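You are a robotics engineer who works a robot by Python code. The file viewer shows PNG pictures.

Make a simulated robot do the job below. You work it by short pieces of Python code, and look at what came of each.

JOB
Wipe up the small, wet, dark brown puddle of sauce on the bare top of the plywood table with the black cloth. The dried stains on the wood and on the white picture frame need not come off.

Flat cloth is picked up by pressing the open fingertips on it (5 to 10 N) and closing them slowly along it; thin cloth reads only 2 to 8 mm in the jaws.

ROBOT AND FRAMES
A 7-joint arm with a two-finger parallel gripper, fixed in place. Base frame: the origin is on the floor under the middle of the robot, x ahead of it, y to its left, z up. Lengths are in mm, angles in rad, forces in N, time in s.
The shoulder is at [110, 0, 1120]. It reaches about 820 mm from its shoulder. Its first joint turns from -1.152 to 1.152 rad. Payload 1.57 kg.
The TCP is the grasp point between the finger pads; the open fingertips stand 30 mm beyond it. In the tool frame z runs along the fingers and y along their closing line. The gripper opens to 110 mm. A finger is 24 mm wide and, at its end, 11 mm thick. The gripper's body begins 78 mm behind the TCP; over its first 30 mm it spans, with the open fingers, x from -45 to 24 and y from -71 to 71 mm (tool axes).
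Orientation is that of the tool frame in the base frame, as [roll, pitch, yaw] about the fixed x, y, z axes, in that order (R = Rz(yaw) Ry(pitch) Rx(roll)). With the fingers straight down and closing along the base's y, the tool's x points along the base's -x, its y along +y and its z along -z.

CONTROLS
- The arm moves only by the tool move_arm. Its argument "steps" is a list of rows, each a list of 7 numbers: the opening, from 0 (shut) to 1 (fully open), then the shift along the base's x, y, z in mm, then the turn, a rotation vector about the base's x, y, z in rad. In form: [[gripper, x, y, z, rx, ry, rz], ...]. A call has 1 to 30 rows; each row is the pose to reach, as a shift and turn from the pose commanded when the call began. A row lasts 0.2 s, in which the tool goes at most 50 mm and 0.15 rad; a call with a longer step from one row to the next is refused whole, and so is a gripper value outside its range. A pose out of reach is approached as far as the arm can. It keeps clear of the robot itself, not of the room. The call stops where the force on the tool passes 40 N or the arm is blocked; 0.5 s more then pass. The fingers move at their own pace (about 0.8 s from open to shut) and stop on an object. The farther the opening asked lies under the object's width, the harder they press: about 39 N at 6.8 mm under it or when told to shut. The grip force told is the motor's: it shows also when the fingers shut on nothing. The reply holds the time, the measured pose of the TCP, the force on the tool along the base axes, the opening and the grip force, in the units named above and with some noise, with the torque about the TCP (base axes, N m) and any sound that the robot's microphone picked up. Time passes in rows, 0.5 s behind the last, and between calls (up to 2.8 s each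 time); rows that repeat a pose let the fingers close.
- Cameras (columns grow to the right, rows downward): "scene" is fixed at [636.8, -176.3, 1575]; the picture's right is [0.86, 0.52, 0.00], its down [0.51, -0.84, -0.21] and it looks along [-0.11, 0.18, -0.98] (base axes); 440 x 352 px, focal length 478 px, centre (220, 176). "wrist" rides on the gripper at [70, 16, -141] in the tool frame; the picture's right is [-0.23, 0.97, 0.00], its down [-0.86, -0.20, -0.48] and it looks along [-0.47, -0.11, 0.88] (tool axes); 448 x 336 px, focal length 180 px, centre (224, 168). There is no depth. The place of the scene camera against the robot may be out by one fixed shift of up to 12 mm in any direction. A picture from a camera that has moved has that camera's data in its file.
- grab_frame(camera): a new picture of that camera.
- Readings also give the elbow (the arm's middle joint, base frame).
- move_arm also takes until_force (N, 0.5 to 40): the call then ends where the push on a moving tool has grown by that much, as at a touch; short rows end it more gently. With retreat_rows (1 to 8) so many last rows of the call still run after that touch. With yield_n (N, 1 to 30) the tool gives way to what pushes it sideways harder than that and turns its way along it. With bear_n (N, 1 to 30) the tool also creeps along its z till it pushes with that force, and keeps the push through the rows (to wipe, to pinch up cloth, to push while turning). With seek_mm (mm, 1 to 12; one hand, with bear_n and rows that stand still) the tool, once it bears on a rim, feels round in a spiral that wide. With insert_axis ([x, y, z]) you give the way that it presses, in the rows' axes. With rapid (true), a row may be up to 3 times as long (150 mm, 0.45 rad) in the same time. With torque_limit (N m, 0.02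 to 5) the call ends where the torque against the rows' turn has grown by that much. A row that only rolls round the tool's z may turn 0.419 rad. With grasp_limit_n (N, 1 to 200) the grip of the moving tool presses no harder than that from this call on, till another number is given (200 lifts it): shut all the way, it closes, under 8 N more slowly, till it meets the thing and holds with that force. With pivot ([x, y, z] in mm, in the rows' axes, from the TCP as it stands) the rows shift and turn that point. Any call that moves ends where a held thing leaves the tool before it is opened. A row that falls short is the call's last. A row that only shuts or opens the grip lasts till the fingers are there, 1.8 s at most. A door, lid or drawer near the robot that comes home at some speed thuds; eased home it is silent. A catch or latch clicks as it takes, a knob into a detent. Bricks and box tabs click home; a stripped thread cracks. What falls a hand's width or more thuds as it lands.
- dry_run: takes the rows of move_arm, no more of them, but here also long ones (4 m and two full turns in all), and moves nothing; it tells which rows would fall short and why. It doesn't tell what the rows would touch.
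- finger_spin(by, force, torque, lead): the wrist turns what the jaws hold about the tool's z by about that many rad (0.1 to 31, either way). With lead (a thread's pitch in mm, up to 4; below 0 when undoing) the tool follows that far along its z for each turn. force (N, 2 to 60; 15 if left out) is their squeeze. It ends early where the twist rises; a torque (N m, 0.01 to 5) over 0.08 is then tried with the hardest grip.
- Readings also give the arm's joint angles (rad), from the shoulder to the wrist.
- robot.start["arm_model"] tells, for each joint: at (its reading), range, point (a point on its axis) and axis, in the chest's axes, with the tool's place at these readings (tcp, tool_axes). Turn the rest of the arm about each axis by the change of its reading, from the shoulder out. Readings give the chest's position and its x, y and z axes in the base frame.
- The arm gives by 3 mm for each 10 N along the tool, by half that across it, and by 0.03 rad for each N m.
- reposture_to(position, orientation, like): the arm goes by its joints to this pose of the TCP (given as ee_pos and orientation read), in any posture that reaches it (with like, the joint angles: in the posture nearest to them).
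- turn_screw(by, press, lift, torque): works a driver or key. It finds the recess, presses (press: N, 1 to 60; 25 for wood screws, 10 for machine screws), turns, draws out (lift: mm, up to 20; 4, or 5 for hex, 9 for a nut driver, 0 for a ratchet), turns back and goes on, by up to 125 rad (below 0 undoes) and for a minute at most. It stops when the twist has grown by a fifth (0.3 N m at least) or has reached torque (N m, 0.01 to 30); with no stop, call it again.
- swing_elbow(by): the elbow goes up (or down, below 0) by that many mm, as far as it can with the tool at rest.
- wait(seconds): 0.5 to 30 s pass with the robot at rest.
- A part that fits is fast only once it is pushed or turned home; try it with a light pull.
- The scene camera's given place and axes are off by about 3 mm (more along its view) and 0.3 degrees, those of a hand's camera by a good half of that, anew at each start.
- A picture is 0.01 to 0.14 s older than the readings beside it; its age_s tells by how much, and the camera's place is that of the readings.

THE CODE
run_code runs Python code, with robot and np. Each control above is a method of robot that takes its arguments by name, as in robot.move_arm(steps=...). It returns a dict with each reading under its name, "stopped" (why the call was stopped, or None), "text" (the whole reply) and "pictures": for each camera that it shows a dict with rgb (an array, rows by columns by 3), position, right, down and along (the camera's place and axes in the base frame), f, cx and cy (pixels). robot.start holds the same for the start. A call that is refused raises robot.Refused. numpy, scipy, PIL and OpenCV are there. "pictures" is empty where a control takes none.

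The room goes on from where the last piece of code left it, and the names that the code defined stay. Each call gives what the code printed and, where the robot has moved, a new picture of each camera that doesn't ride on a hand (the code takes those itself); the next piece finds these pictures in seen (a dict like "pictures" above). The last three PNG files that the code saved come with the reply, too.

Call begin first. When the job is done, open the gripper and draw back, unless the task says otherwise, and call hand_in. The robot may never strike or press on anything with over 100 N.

Request:
begin()

```text
The code runs in /workdir/runs/start0.
time_s: 0.0
ee_pos: [447.7, -51.9, 994.4]
orientation: [-3.141, 0.001, -3.141]
ft_force: [0.3, -0.6, 0.0]
wrist_torque: [-0.02, 0.0, -0.01]
width: 109.8
gripper_force: 0.0
joint angles: [0.016, 0.454, -0.002, 2.047, 0.002, 0.641, -0.017]
elbow: [283.2, -2.5, 1410.3]
chest position: [109.9, 0.6, 1120.8]
chest axes: [[1.0, 0.0, 0.0], [0.0, 1.0, 0.0], [0.0, 0.0, 1.0]]
at 0 s; pictures: scene
```

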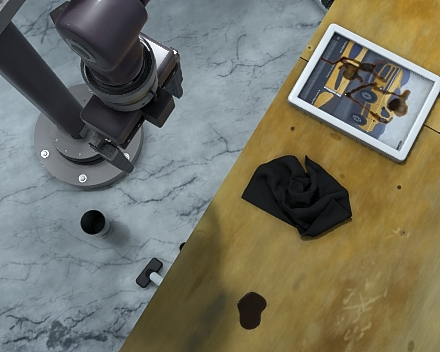

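```python
from PIL import Image
import cv2
print(robot.start.keys())
print(robot.start['arm_model'])
def save(p,name,s=3):
    im=Image.fromarray(p['rgb']); im=im.resize((im.width*s,im.height*s),Image.LANCZOS); im.save(name)
sc=robot.grab_frame(camera='scene'); wr=robot.grab_frame(camera='wrist')
print(sc.keys())
S0=sc['pictures']['scene']; W0=wr['pictures']['wrist']
for p in (S0,W0): print({k:v for k,v in p.items() if k!='rgb'})
save(S0,'s.png'); save(W0,'w.png')
```

```text
dict_keys(['stopped', 'text', 'time_s', 'ee_pos', 'orientation', 'ft_force', 'wrist_torque', 'width', 'gripper_force', 'joint angles', 'elbow', 'chest position', 'chest axes', 'pictures', 'arm_model'])
{'at': [0.01588, 0.45344, -0.00122, 2.04762, 0.00087, 0.64054, -0.01798], 'range': [[-1.11701, 1.11701], [-1.46608, 2.05949], [-2.56563, 2.56563], [0.03491, 2.56563], [-2.86234, 2.86234], [-2.00713, 2.00713], [-3.00197, 3.00197]], 'point': [[0.0, 0.0, -114.0], [0.0, 0.0, 0.0], [44.2, -0.7, 90.7], [171.5, -2.8, 290.6], [239.7, -4.0, 244.2], [337.9, -52.1, 111.4], [337.9, -52.1, 47.4]], 'axis': [[0.0, 0.0, -1.0], [0.0159, 0.9999, 0.0], [0.438, -0.007, 0.899], [0.0171, 0.9999, -0.0006], [0.5975, -0.0107, -0.8018], [0.0178, 0.9998, 0.0], [0.0, 0.0, -1.0]], 'slides': [False, False, False, False, False, False, False], 'tcp': [337.9, -52.1, -125.6], 'tool_axes': [[-1.0, -0.0001, 0.0], [-0.0001, 1.0, 0.0], [0.0, 0.0, -1.0]]}
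dict_keys(['stopped', 'text', 'taken', 'pictures'])
{'position': array([ 636.8, -176.3, 1575. ]), 'right': array([0.8563, 0.5164, 0.    ]), 'down': array([ 0.5052, -0.8378, -0.207 ]), 'along': array([-0.1069,  0.1773, -0.9783]), 'f': 478.1, 'cx': 220.0, 'cy': 176.0, 'age_s': 0.042}
{'position': array([ 379.9,  -36.8, 1136.3]), 'right': array([ 0.2279,  0.9737, -0.0013]), 'down': array([ 0.8553, -0.1996,  0.4781]), 'along': array([ 0.4653, -0.1101, -0.8783]), 'f': 180.2, 'cx': 224.0, 'cy': 168.0, 'age_s': 0.024}
at 0 s; pictures: s.png, w.png
```

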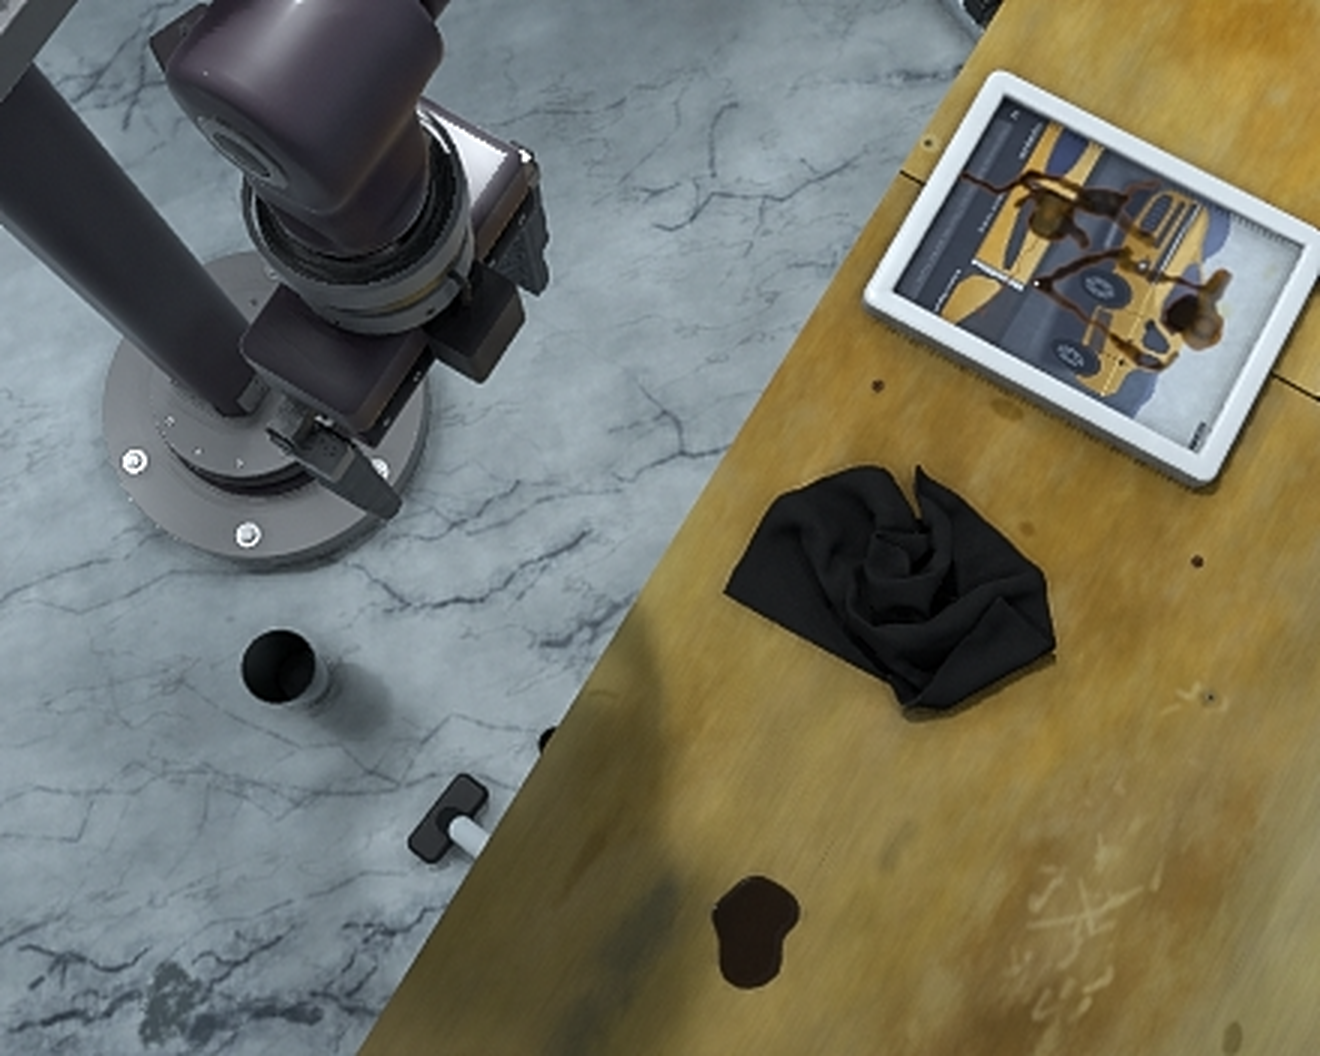

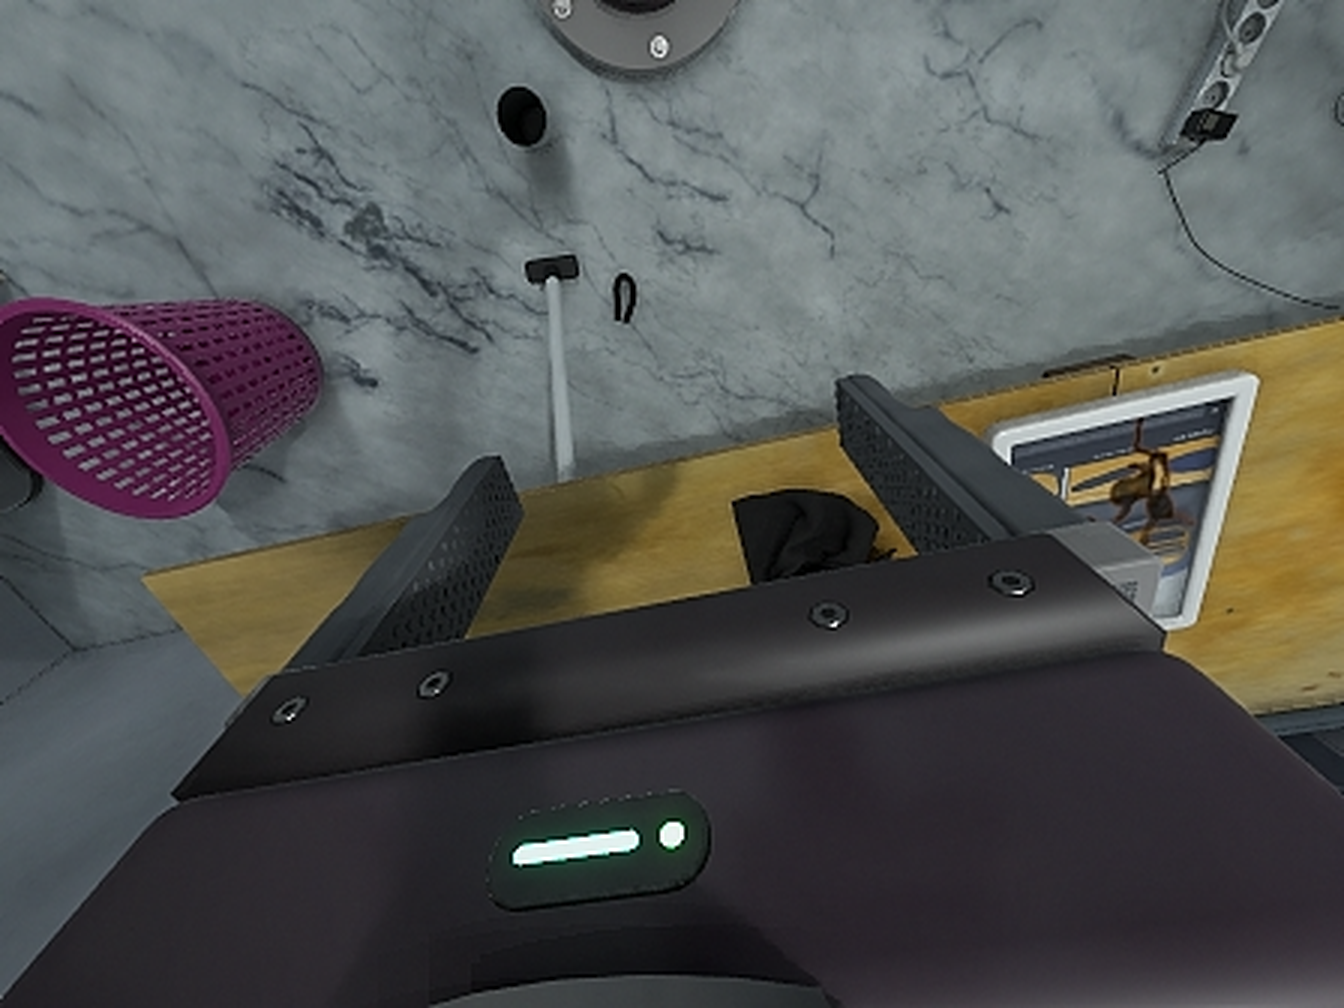

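```python
def ray(p,u,v):
    d=p['along']+p['right']*(u-p['cx'])/p['f']+p['down']*(v-p['cy'])/p['f']
    return np.array(p['position'],float), d/np.linalg.norm(d)
def tri(*obs):
    A=np.zeros((3,3));b=np.zeros(3);R=[]
    for p,u,v in obs:
        o,d=ray(p,u,v);M=np.eye(3)-np.outer(d,d);A+=M;b+=M@o;R.append((M,o))
    x=np.linalg.solve(A,b)
    return x.round(1),[round(float(np.linalg.norm(M@(x-o))),1) for M,o in R]
def onz(p,u,v,z):
    o,d=ray(p,u,v);return o+d*(z-o[2])/d[2]
def proj(p,X):
    d=np.array(X,float)-p['position'];z=d@p['along']
    return np.array([p['cx']+p['f']*(d@p['right'])/z,p['cy']+p['f']*(d@p['down'])/z])
for a,b in [((725,592),(733,501)),((929,143),(1156,370)),((901,172),(1115,368)),((1000,72),(1256,374))]:
    print(tri((S0,a[0]/3,a[1]/3),(W0,b[0]/3,b[1]/3)))
```

```text
(array([598.5, -37.3, 739.6]), [0.9, 0.9])
(array([561.1, 278.3, 742.6]), [4.2, 4.2])
(array([555.4, 254.6, 736. ]), [3.5, 3.5])
(array([576.1, 339. , 752.6]), [4.9, 4.9])
at 0 s; pictures: none, as the robot has not moved
```

```python
for n,a in dict(pud=(755,930),pt=(757,876),pb=(750,988),pl=(713,915),pr=(799,910),cl=(725,592),cc=(900,580),cr=(1055,655),cb=(910,712),ct=(918,466),ct2=(860,466),e1=(360,1055),e2=(1000,0),fr=(866,300),fr2=(1205,487)).items():
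    print(n,onz(S0,a[0]/3,a[1]/3,738).round(1))
c=S0['rgb'][140:250,230:365].astype(float)
c=(255*(np.clip(c/110,0,1))**0.8).astype(np.uint8)
Image.fromarray(c).resize((135*8,110*8),Image.BICUBIC).save('c.png')
```

```text
pud [ 710.6 -195.1  738. ]
pt [ 696.7 -169.   738. ]
pb [ 724.  -223.6  738. ]
pl [ 686.2 -200.3  738. ]
pr [ 726.4 -172.9  738. ]
cl [598.2 -37.9 738. ]
cc [683.2  21.8 738. ]
cr [782.6  29.7 738. ]
cb [726.1 -43.2 738. ]
ct [658.6  88.3 738. ]
ct2 [628.7  70.2 738. ]
e1 [ 557.1 -365.7  738. ]
e2 [553.4 387.9 738. ]
fr [579.9 164.2 738. ]
fr2 [812.4 165.8 738. ]
at 0 s; pictures: c.png
```

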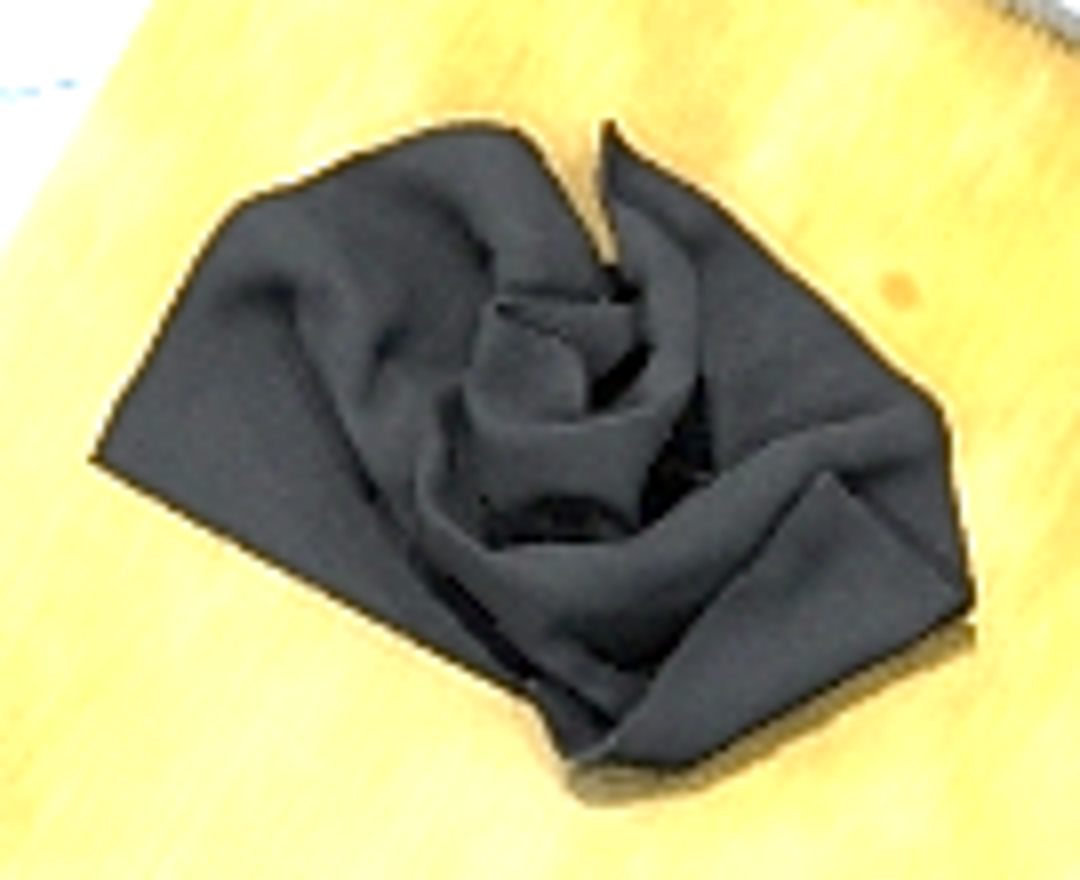

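```python
from scipy.spatial.transform import Rotation as Rot
last=robot.start
def Rm(r): return Rot.from_euler('xyz',r['orientation'])
R0=Rot.from_matrix(np.array([[-1,0,0],[0,1,0],[0,0,-1.]]))
def ori(tilt,az=0,roll=0):
    # tilt: fingers lean outward (deg) toward azimuth az; roll about tool z
    return Rot.from_euler('z',az,degrees=True)*Rot.from_euler('y',-tilt,degrees=True)*R0*Rot.from_euler('z',roll,degrees=True)
def rows_to(pos,R,g,step=30,astep=0.1,n=None,hold=0):
    p0=np.array(last['ee_pos']);r0=Rm(last)
    d=np.array(pos,float)-p0; rv=(R*r0.inv()).as_rotvec() if R is not None else np.zeros(3)
    if n is None: n=int(max(1,np.ceil(np.linalg.norm(d)/step),np.ceil(np.linalg.norm(rv)/astep)))
    rows=[[g,*(d*i/n),*(rv*i/n)] for i in range(1,n+1)]
    rows+= [rows[-1]]*hold
    return [[float(x) for x in r] for r in rows]
def show(r):
    print({k:r.get(k) for k in ['time_s','stopped','ee_pos','orientation','ft_force','wrist_torque','width','gripper_force','joint angles']})
def mv(rows,**k):
    global last
    last=robot.move_arm(steps=rows,**k); show(last); return last
def go(pos,R,g,step=30,astep=0.1,n=None,hold=0,**k):
    return mv(rows_to(pos,R,g,step,astep,n,hold),**k)
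def pic(cam): return robot.grab_frame(camera=cam)['pictures'][cam]
for pos,t,az in [((683,22,765),0,0),((683,22,765),5,0),((683,22,765),10,0),((683,22,765),15,0),((709,-195,765),10,-18),((709,-195,765),15,-18),((709,-195,765),20,-18),((740,-250,765),20,-18),((740,-250,765),25,-18),((740,-250,765),30,-18),((740,-250,765),35,-18)]:
    print(pos,t,robot.dry_run(steps=rows_to(pos,ori(t,az),1,n=10))['text'])
```

```text
(683, 22, 765) 0 every row is in reach
(683, 22, 765) 5 every row is in reach
(683, 22, 765) 10 every row is in reach
(683, 22, 765) 15 every row is in reach
(709, -195, 765) 10 would fall short: row 10 (row 10: the arm is stretched; short by 16.0 mm and 0.017 rad; no clear posture reaches the last pose from here; it does with the tool turned by [-0.087, -0.244, 0.0] rad about the base axes)
(709, -195, 765) 15 every row is in reach
(709, -195, 765) 20 every row is in reach
(740, -250, 765) 20 would fall short: row 10 (row 10: the arm is stretched; short by 30.0 mm and 0.035 rad; no clear posture reaches the last pose from here; it does with the tool turned by [-0.157, -0.506, 0.0] rad about the base axes)
(740, -250, 765) 25 would fall short: row 10 (row 10: the arm is stretched; short by 8.0 mm and 0.017 rad; no clear posture reaches the last pose from here; it does with the tool turned by [-0.157, -0.506, 0.0] rad about the base axes)
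(740, -250, 765) 30 every row is in reach
(740, -250, 765) 35 every row is in reach
at 0 s; pictures: scene
```

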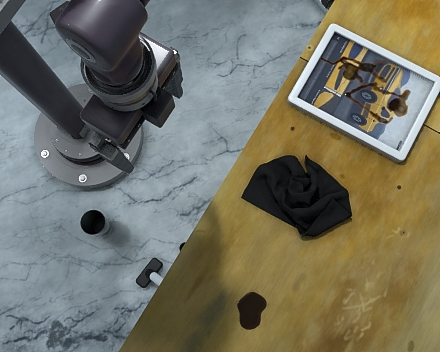

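```python
go((690,0,880),ori(0),1,step=25,hold=1)
W1=pic('wrist');
def saveg(p,name,s=3,g=0.6,box=None):
    a=p['rgb']
    if box: a=a[box[1]:box[3],box[0]:box[2]]
    a=(255*(a/255.)**g).astype(np.uint8)
    im=Image.fromarray(a); im.resize((im.width*s,im.height*s),Image.BICUBIC).save(name)
saveg(W1,'w1.png')
go((700,-100,880),ori(8,-10),1,step=25,hold=1)
W2=pic('wrist');saveg(W2,'w2.png')
```

```text
{'time_s': 2.8, 'stopped': None, 'ee_pos': [690.4, 0.2, 880.9], 'orientation': [-3.141, -0.001, -3.141], 'ft_force': [-0.3, -0.4, -0.5], 'wrist_torque': [0.01, 0.0, 0.02], 'width': 109.8, 'gripper_force': 0.0, 'joint angles': [-0.04, 1.368, 0.188, 0.503, -0.192, 1.283, 0.134]}
{'time_s': 4.4, 'stopped': None, 'ee_pos': [699.3, -101.1, 879.3], 'orientation': [3.141, 0.139, 2.966], 'ft_force': [0.4, 0.8, -0.7], 'wrist_torque': [0.01, -0.03, 0.0], 'width': 109.8, 'gripper_force': 0.1, 'joint angles': [0.117, 1.274, 0.098, 0.74, -0.122, 0.991, 0.141]}
at 4 s; pictures: scene, w1.png, w2.png
```

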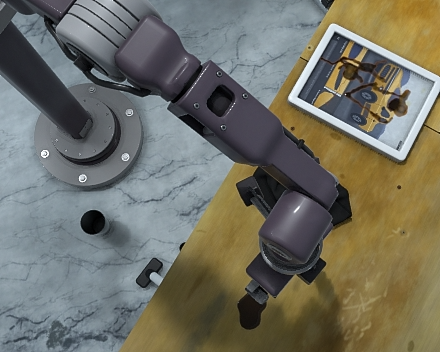

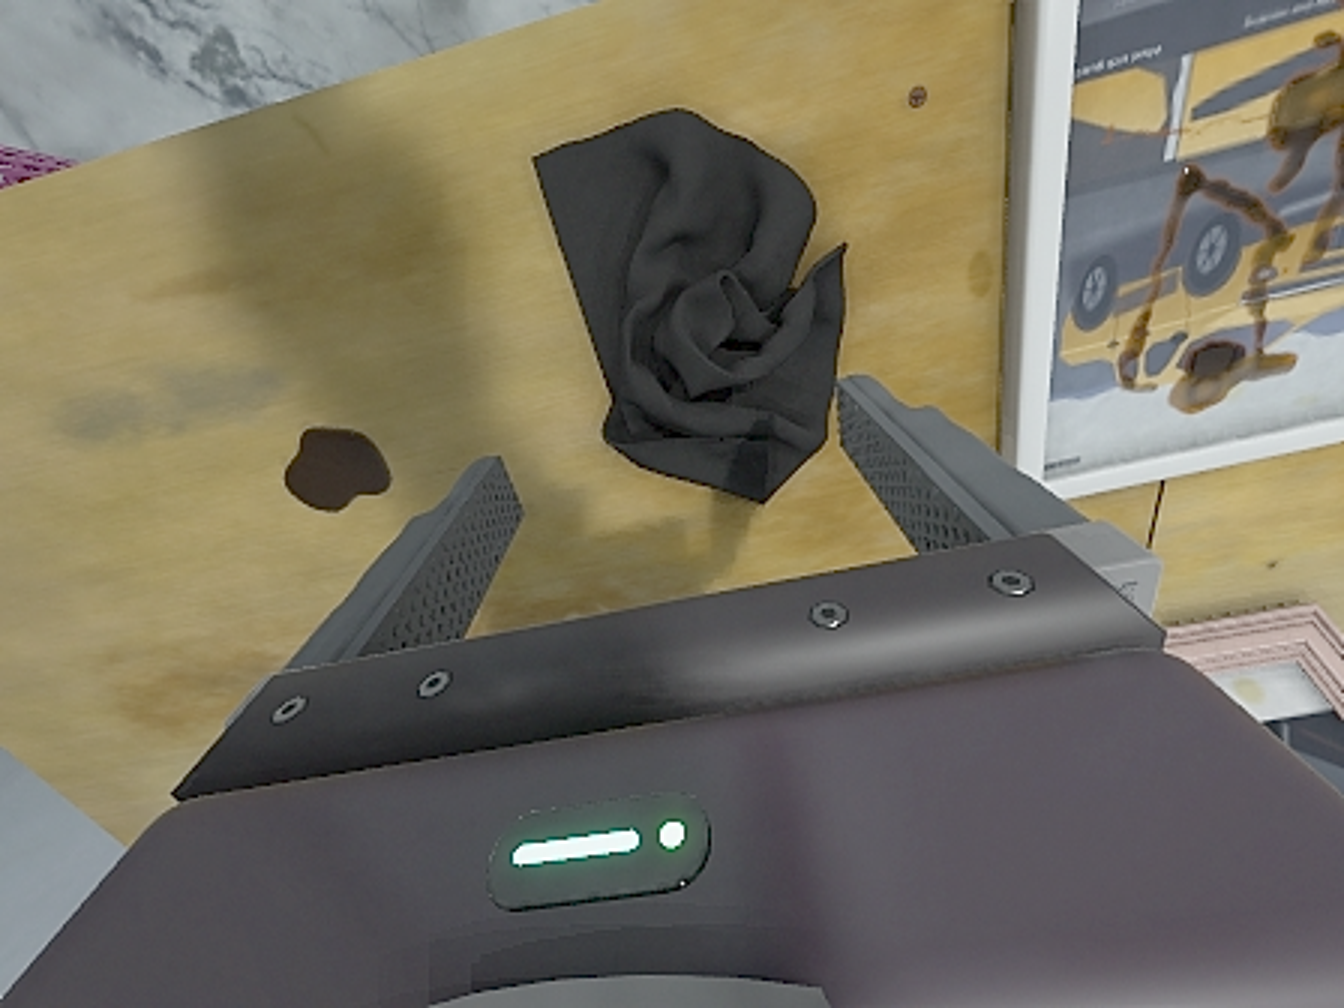

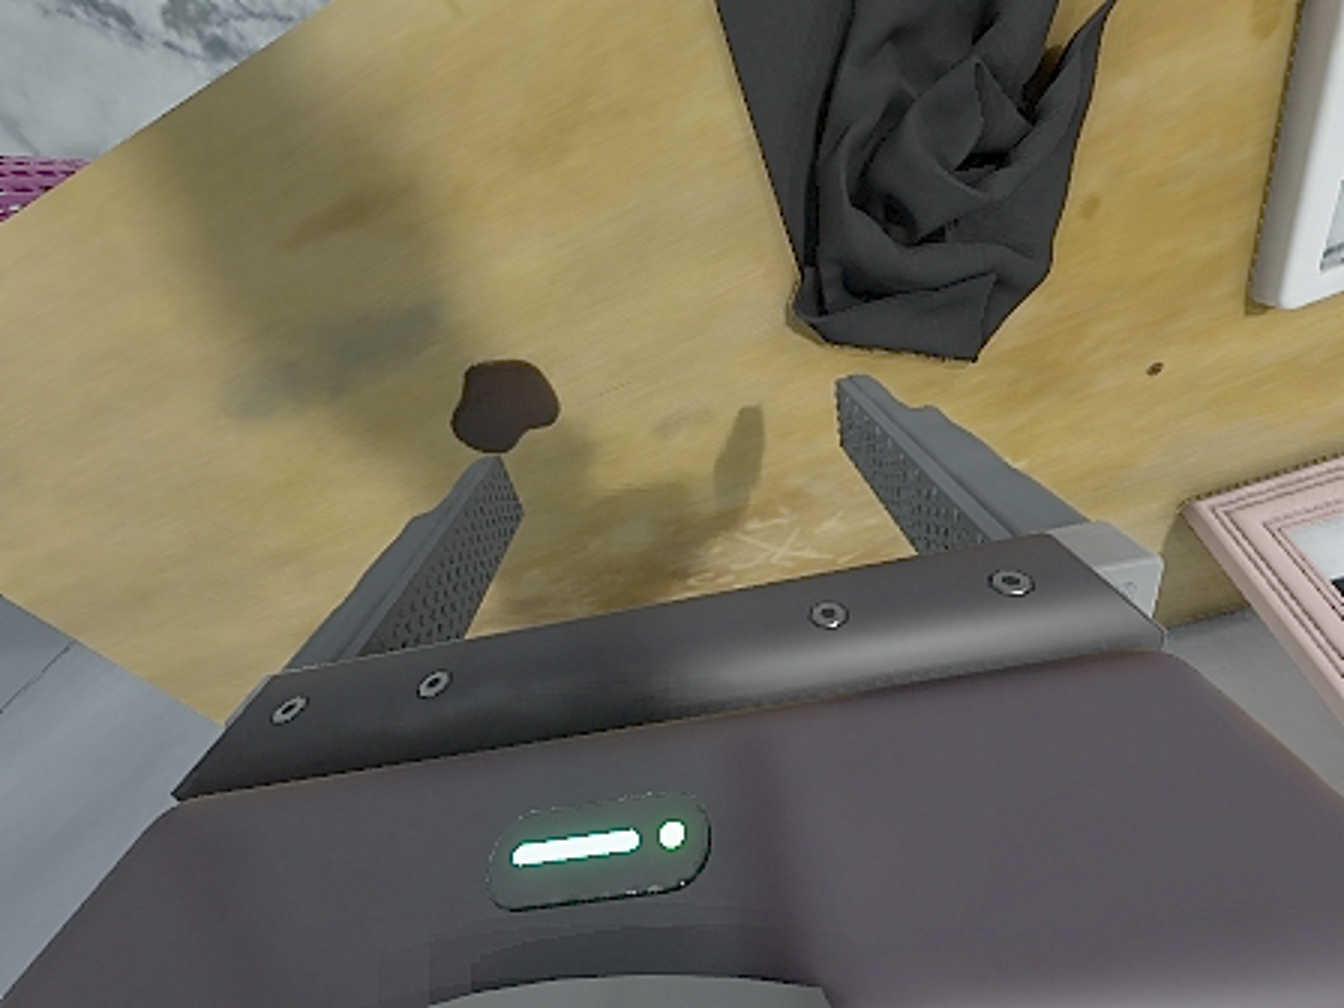

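```python
def T(a,b,c=None):
    o=[(W1,a[0]/3,a[1]/3),(W2,b[0]/3,b[1]/3)]
    print(tri(*o), tri(*o,(S0,c[0]/3,c[1]/3)) if c else '')
T((724,271),(978,58),(876,533))
T((846,243),(1114,0),(918,466))
T((764,503),(976,360),(1055,650))
T((338,468),(505,403),(755,930))
T((698,398),(922,235))
T((604,433),(792,305),(908,710))
def ortho(p,z,x0=540,x1=860,y0=-320,y1=180,s=2):
    # image: up = +x, left = +y
    xs=np.arange(x1,x0,-1/s); ys=np.arange(y1,y0,-1/s)
    X,Y=np.meshgrid(xs,ys,indexing='ij')
    D=np.stack([X,Y,np.full_like(X,z)],-1)-p['position']
    zz=D@p['along']
    u=p['cx']+p['f']*(D@p['right'])/zz-0.5; v=p['cy']+p['f']*(D@p['down'])/zz-0.5
    return cv2.remap(p['rgb'],u.astype(np.float32),v.astype(np.float32),cv2.INTER_CUBIC)
def grid(im,x0=540,x1=860,y0=-320,y1=180,s=2,g=0.65,d=50):
    im=(255*(im/255.)**g).astype(np.uint8).copy()
    for x in range(int(np.ceil(x0/d)*d),x1,d):
        r=int((x1-x)*s); cv2.line(im,(0,r),(im.shape[1],r),(0,120,255),1); cv2.putText(im,str(x),(2,r-2),0,0.45,(255,0,0),1)
    for y in range(int(np.ceil(y0/d)*d),y1,d):
        c=int((y1-y)*s); cv2.line(im,(c,0),(c,im.shape[0]),(0,120,255),1); cv2.putText(im,str(y),(c+2,12),0,0.45,(255,0,0),1)
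    return im
Image.fromarray(grid(ortho(W1,738))).save('o1.png')
Image.fromarray(grid(ortho(S0,738))).save('o2.png')
```

```text
(array([647.6,  30.9, 790.8]), [0.1, 0.1]) (array([651. ,  31. , 783.5]), [2.5, 4.0, 6.1])
(array([651.8,  84.3, 769.5]), [0.8, 0.8]) (array([653.8,  82.1, 769.7]), [3.5, 2.1, 5.5])
(array([767.4,  32.4, 767.2]), [0.6, 0.6]) (array([777. ,  33.6, 752.2]), [0.4, 5.1, 5.0])
(array([ 699.2, -185.7,  758.6]), [0.8, 0.8]) (array([ 706.3, -195.5,  742.1]), [3.1, 3.1, 4.0])
(array([696.8,  10.3, 783.1]), [1.4, 1.4]) 
(array([710.3, -40.6, 761.9]), [1.6, 1.6]) (array([720.1, -42.2, 740.3]), [3.4, 5.4, 4.2])
at 4 s; pictures: o1.png, o2.png
```

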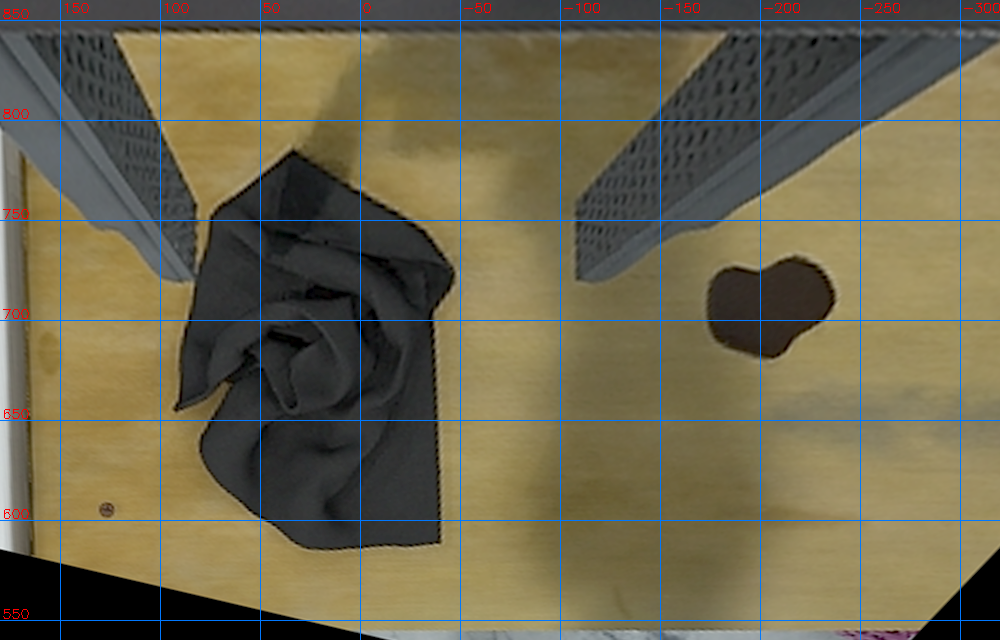

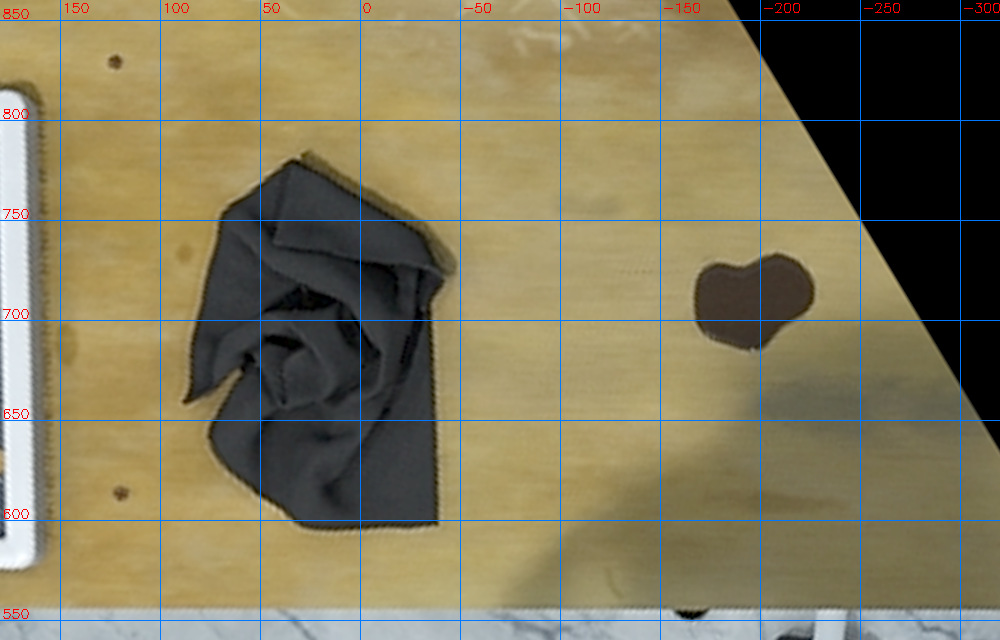

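```python
go((640,-105,815),ori(0),0.2,step=20,hold=1)
go((640,-105,755),ori(0),0.2,step=2.5,until_force=3)
print(last['text'])
r=robot.wait(seconds=0.6);show(r); last=r
W3=pic('wrist');saveg(W3,'w3.png')
```

```text
{'time_s': 5.9, 'stopped': None, 'ee_pos': [638.4, -104.2, 814.6], 'orientation': [-3.139, 0.003, 3.14], 'ft_force': [0.1, 0.2, -0.2], 'wrist_torque': [0.01, -0.02, -0.02], 'width': 22.3, 'gripper_force': 0.1, 'joint angles': [0.147, 1.288, 0.098, 0.993, -0.126, 0.862, -0.037]}
{'time_s': 9.6, 'stopped': "stopped in row 16: the force on the tool changed by as much as was asked; the commanded pose now lies on the row's line, as far along as the tool got", 'ee_pos': [641.1, -105.8, 779.0], 'orientation': [3.136, -0.001, 3.139], 'ft_force': [0.2, 0.6, -0.1], 'wrist_torque': [-0.03, 0.0, 0.0], 'width': 22.3, 'gripper_force': 0.1, 'joint angles': [0.154, 1.381, 0.112, 0.913, -0.138, 0.855, -0.04]}
time_s: 9.6
ee_pos: [641.1, -105.8, 779.0]
orientation: [3.136, -0.001, 3.139]
ft_force: [0.2, 0.6, -0.1]
wrist_torque: [-0.03, 0.0, 0.0]
width: 22.3
gripper_force: 0.1
joint angles: [0.154, 1.381, 0.112, 0.913, -0.138, 0.855, -0.04]
elbow: [440.8, -49.5, 1158.7]
joints allow a turn about the tool's z of: [3.316, -3.491]
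chest position: [109.9, 0.6, 1120.8]
chest axes: [[1.0, 0.0, 0.0], [0.0, 1.0, 0.0], [0.0, 0.0, 1.0]]
stopped in row 16: the force on the tool changed by as much as was asked; the commanded pose now lies on the row's line, as far along as the tool got
{'time_s': 10.2, 'stopped': None, 'ee_pos': [641.1, -105.8, 779.0], 'orientation': [3.136, -0.001, 3.139], 'ft_force': [-0.5, 0.6, 0.4], 'wrist_torque': [-0.06, 0.01, -0.01], 'width': 22.3, 'gripper_force': 0.0, 'joint angles': [0.154, 1.381, 0.112, 0.911, -0.138, 0.855, -0.04]}
at 10 s; pictures: scene, w3.png
```

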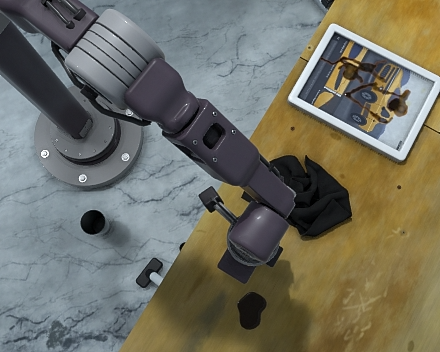

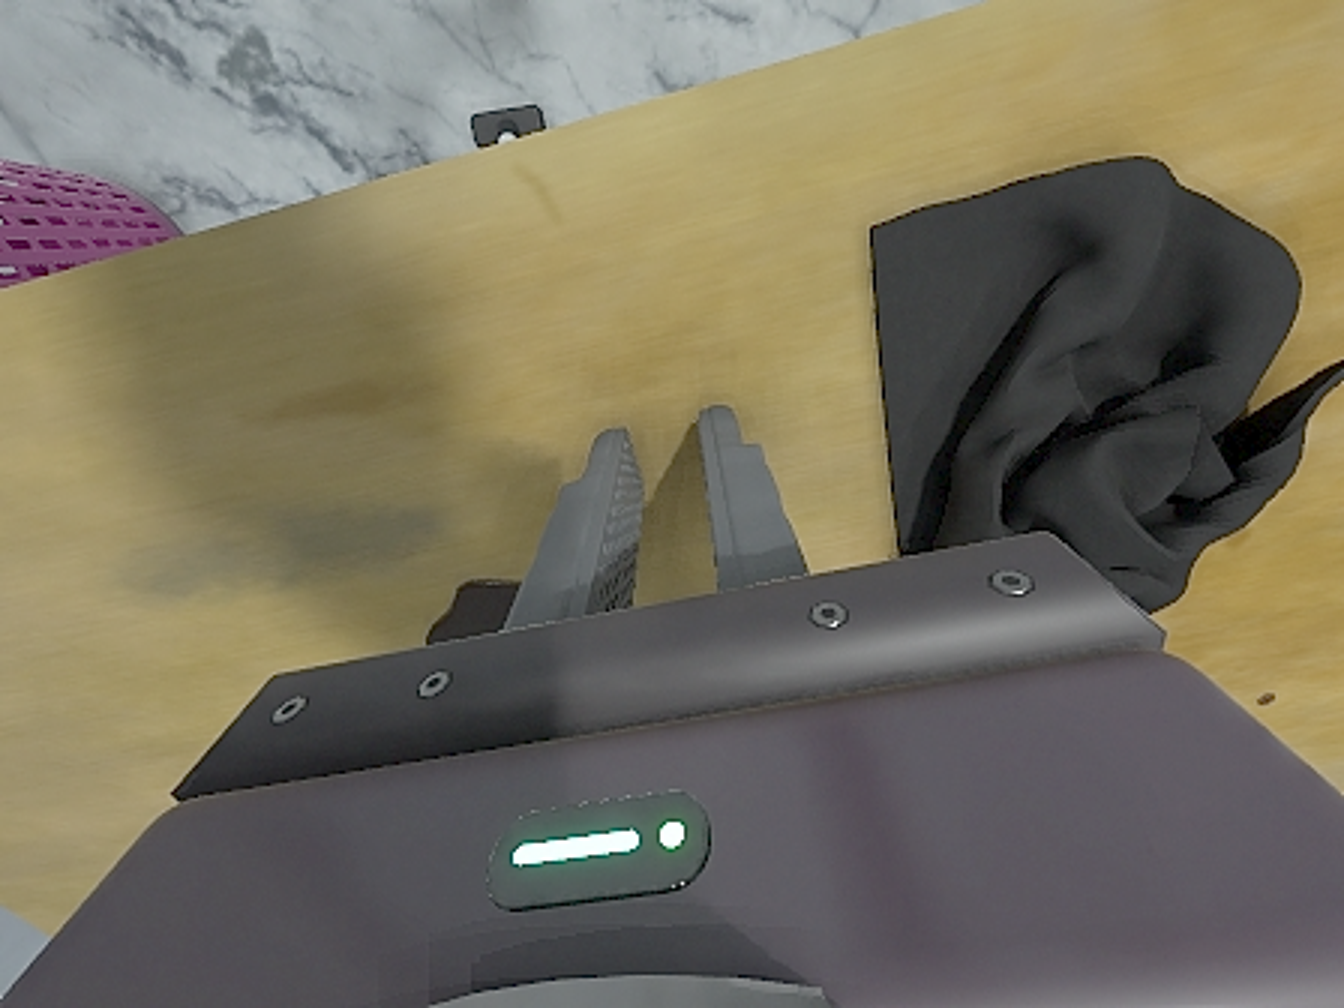

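```python
mv([[0.2,0,0,0,0,0,0]]*8,bear_n=5)
go((640,-105,860),ori(0),0.2,step=20,hold=1)
ZT=749
Image.fromarray(np.vstack([grid(ortho(W1,ZT)),grid(ortho(S0,ZT))])).save('o1.png')
Image.fromarray(np.vstack([grid(ortho(W2,ZT)),grid(ortho(W3,ZT))])).save('o2.png')
```

```text
{'time_s': 12.0, 'stopped': None, 'ee_pos': [641.1, -105.7, 778.9], 'orientation': [3.137, -0.001, 3.139], 'ft_force': [-1.8, 0.2, 4.6], 'wrist_torque': [-0.06, 0.02, -0.01], 'width': 22.3, 'gripper_force': 0.0, 'joint angles': [0.152, 1.382, 0.11, 0.911, -0.14, 0.855, -0.038]}
{'time_s': 13.4, 'stopped': None, 'ee_pos': [639.6, -103.7, 858.6], 'orientation': [3.141, -0.002, -3.135], 'ft_force': [-0.1, 0.0, 0.2], 'wrist_torque': [0.02, 0.04, -0.03], 'width': 22.3, 'gripper_force': 0.1, 'joint angles': [0.152, 1.199, 0.106, 1.004, -0.122, 0.948, -0.049]}
at 13 s; pictures: scene, o1.png, o2.png
```

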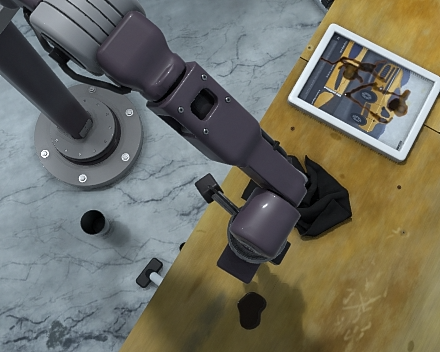

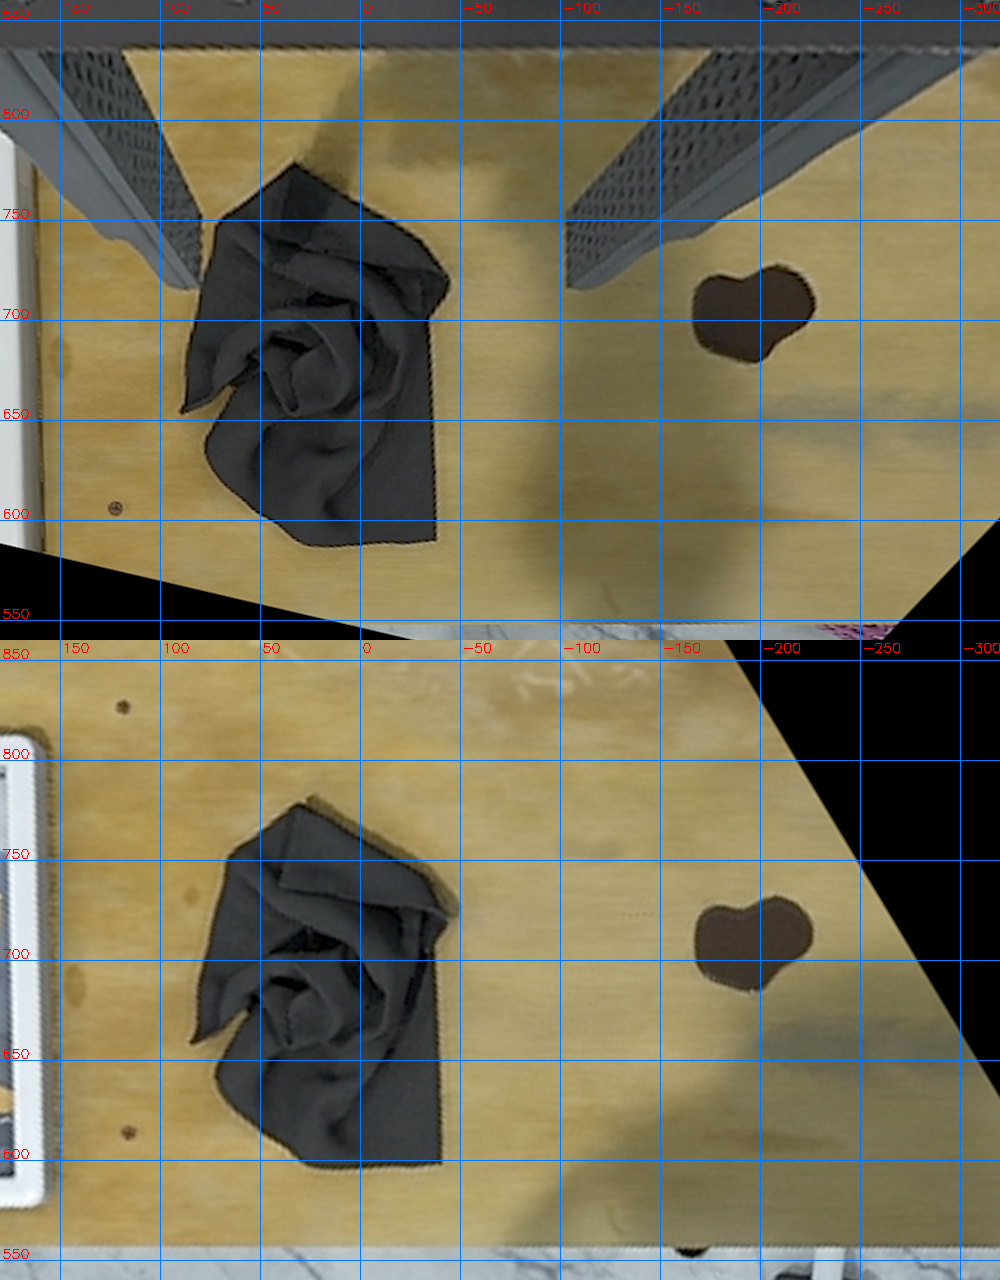

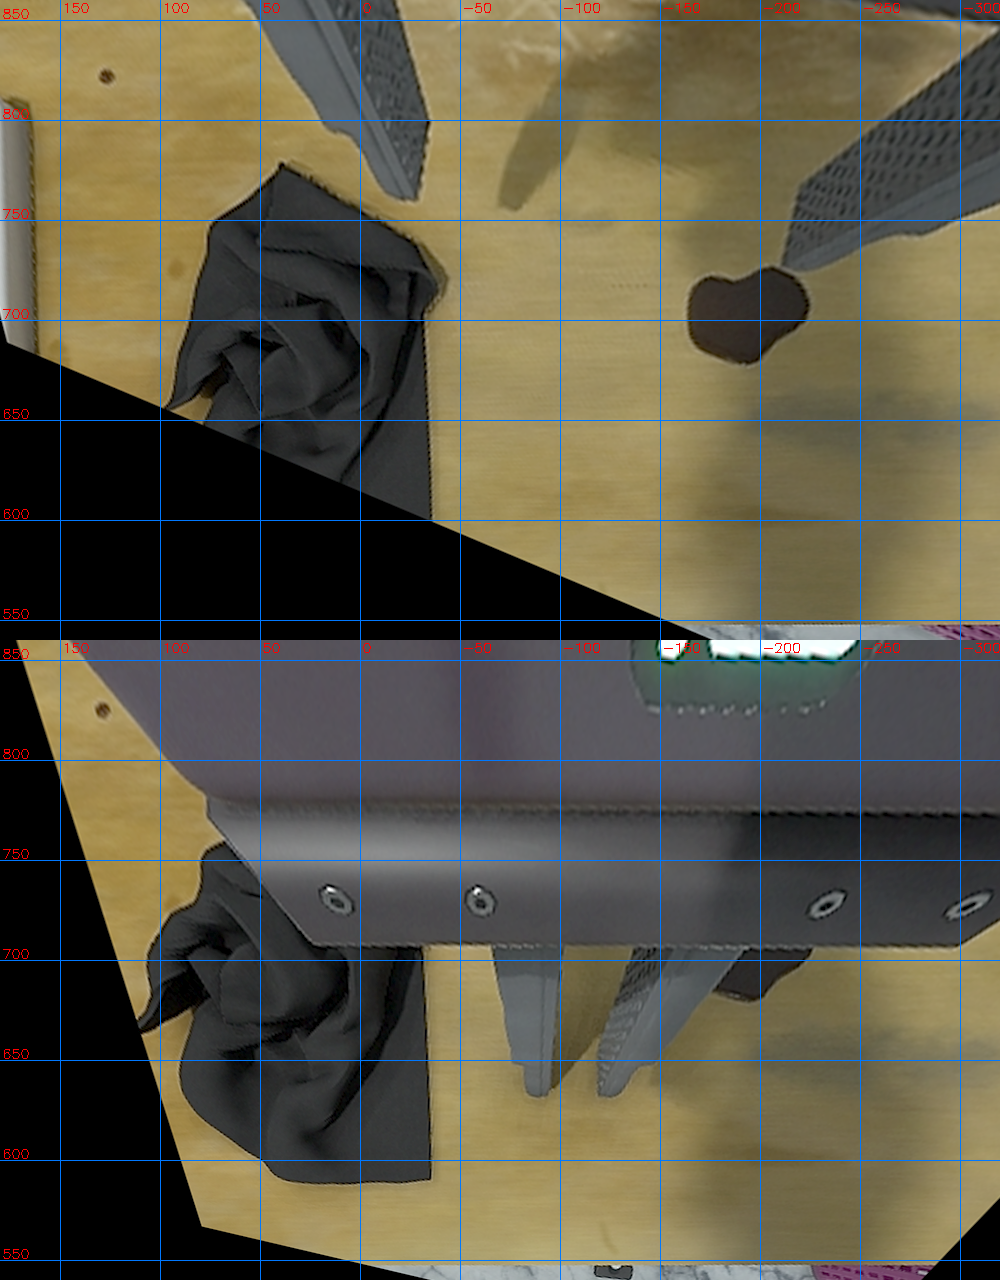

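```python
def tcp_for(tip,R): return np.array(tip,float)-30*R.as_matrix()[:,2]
def tip_of(r): return np.array(r['ee_pos'])+30*Rm(r).as_matrix()[:,2]
Rg=ori(15,0)
go(tcp_for((684,21,825),Rg),Rg,0.68,step=20,hold=2)
go(tcp_for((684,21,790),Rg),Rg,0.68,step=8,hold=2)
print(tip_of(last))
W4=pic('wrist');saveg(W4,'w4.png')
```

```text
{'time_s': 15.6, 'stopped': None, 'ee_pos': [677.2, 19.9, 855.6], 'orientation': [3.14, 0.259, 3.141], 'ft_force': [0.6, -0.5, 0.1], 'wrist_torque': [0.0, 0.01, 0.02], 'width': 75.1, 'gripper_force': 0.0, 'joint angles': [-0.136, 1.129, -0.012, 1.253, -0.051, 0.503, 0.175]}
{'time_s': 17.1, 'stopped': None, 'ee_pos': [675.6, 21.8, 818.6], 'orientation': [-3.139, 0.269, -3.141], 'ft_force': [-0.1, -1.4, 0.2], 'wrist_torque': [0.01, -0.05, -0.01], 'width': 75.1, 'gripper_force': 0.1, 'joint angles': [-0.148, 1.204, -0.024, 1.25, -0.047, 0.422, 0.185]}
[683.57304388  21.72694572 789.67898283]
at 17 s; pictures: scene, w4.png
```

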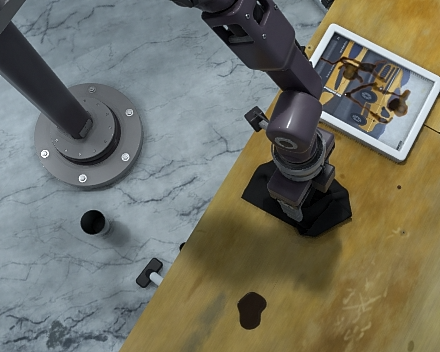

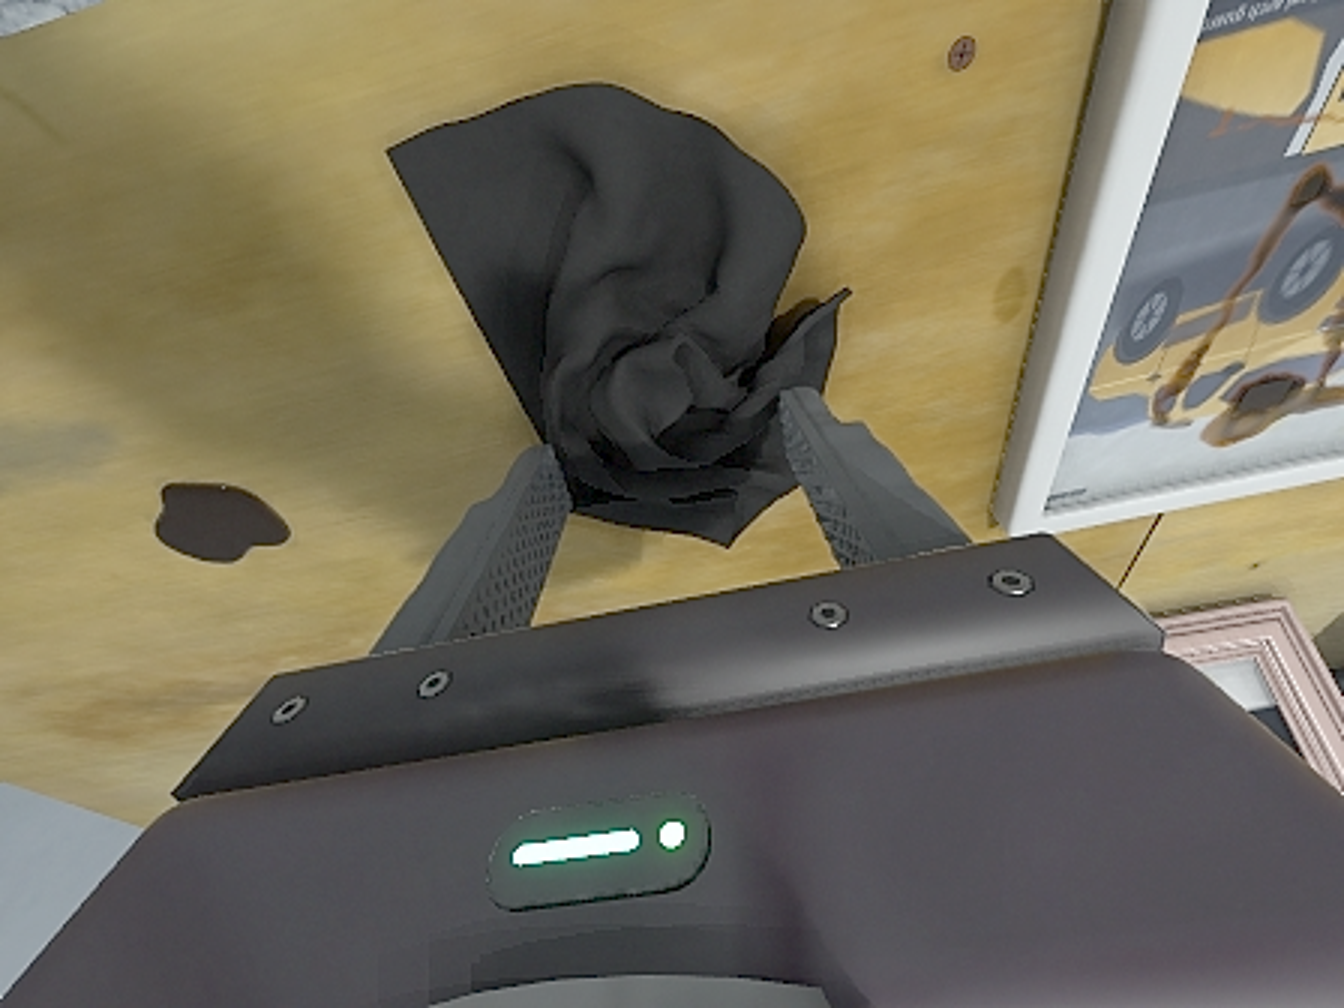

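```python
go(tcp_for((684,21,757),Rg),Rg,0.68,step=2.5,until_force=3)
print(tip_of(last))
W5=pic('wrist');saveg(W5,'w5.png')
```

```text
{'time_s': 20.2, 'stopped': None, 'ee_pos': [676.6, 20.5, 786.5], 'orientation': [-3.137, 0.262, -3.14], 'ft_force': [0.2, -0.2, 3.6], 'wrist_torque': [-0.07, 0.03, 0.0], 'width': 75.1, 'gripper_force': 0.4, 'joint angles': [-0.143, 1.286, -0.017, 1.192, -0.056, 0.405, 0.188]}
[684.37051212  20.37459645 757.52408905]
at 20 s; pictures: scene, w5.png
```

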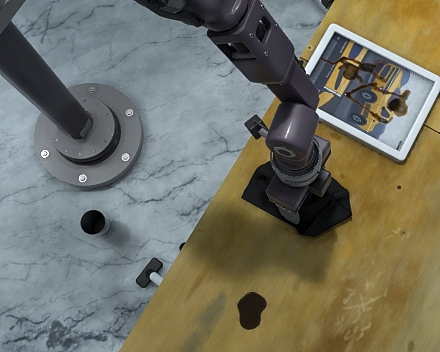

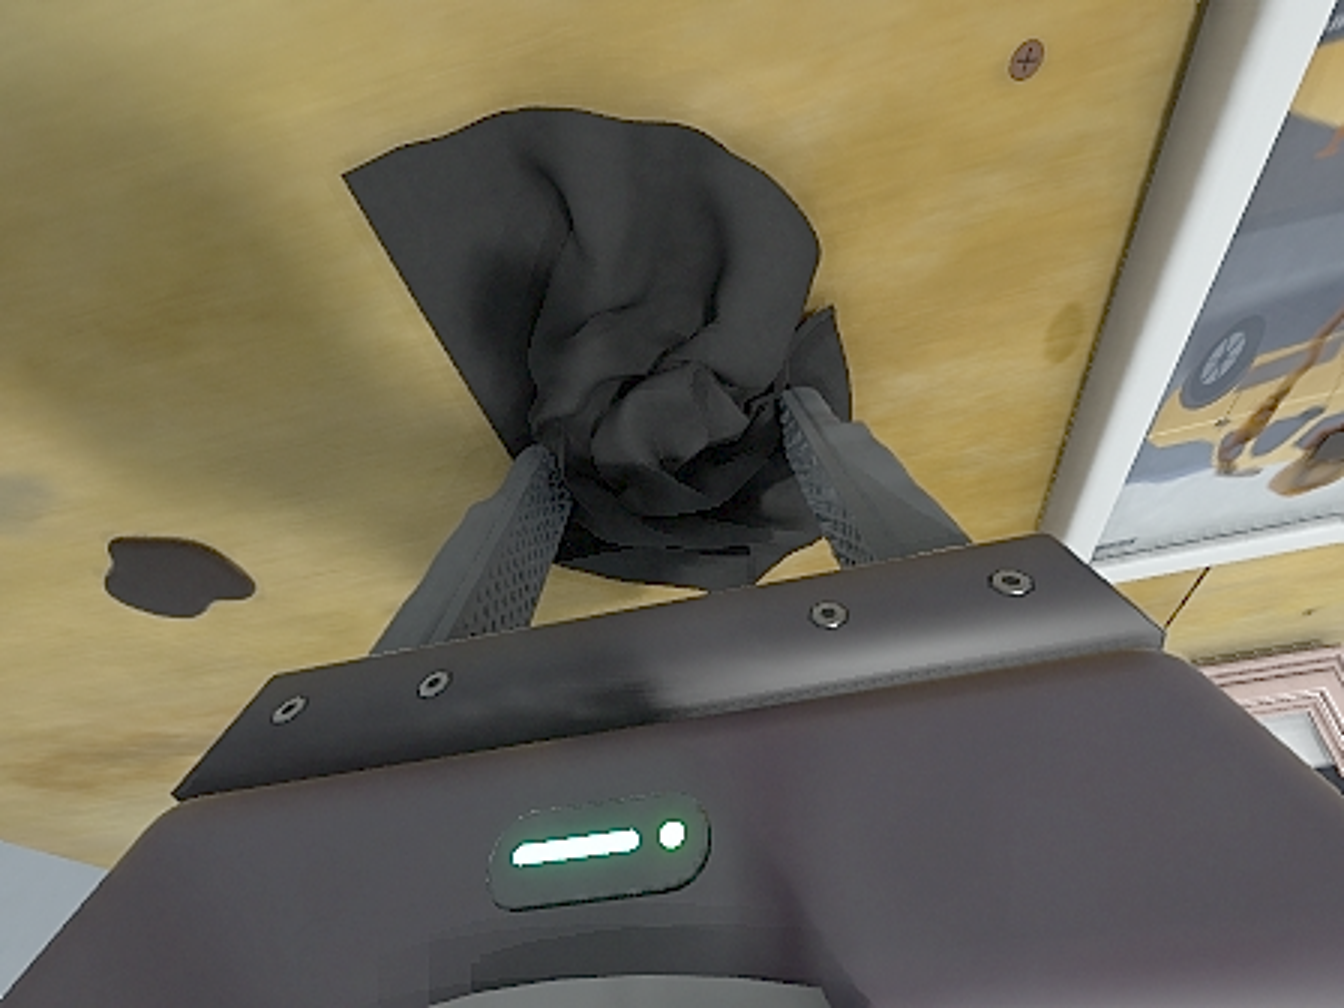

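```python
gs=list(np.linspace(0.64,0,16))+[0]*4
mv([[float(g),0,0,0,0,0,0] for g in gs],bear_n=5)
print(tip_of(last))
W6=pic('wrist');saveg(W6,'w6.png')
```

```text
{'time_s': 29.8, 'stopped': None, 'ee_pos': [676.9, 20.4, 786.3], 'orientation': [-3.134, 0.261, 3.141], 'ft_force': [0.1, 0.9, 5.3], 'wrist_torque': [-0.03, 0.05, 0.01], 'width': 9.2, 'gripper_force': 38.8, 'joint angles': [-0.145, 1.288, -0.021, 1.19, -0.056, 0.407, 0.192]}
[684.6410449   20.16763478 757.316863  ]
at 30 s; pictures: scene, w6.png
```

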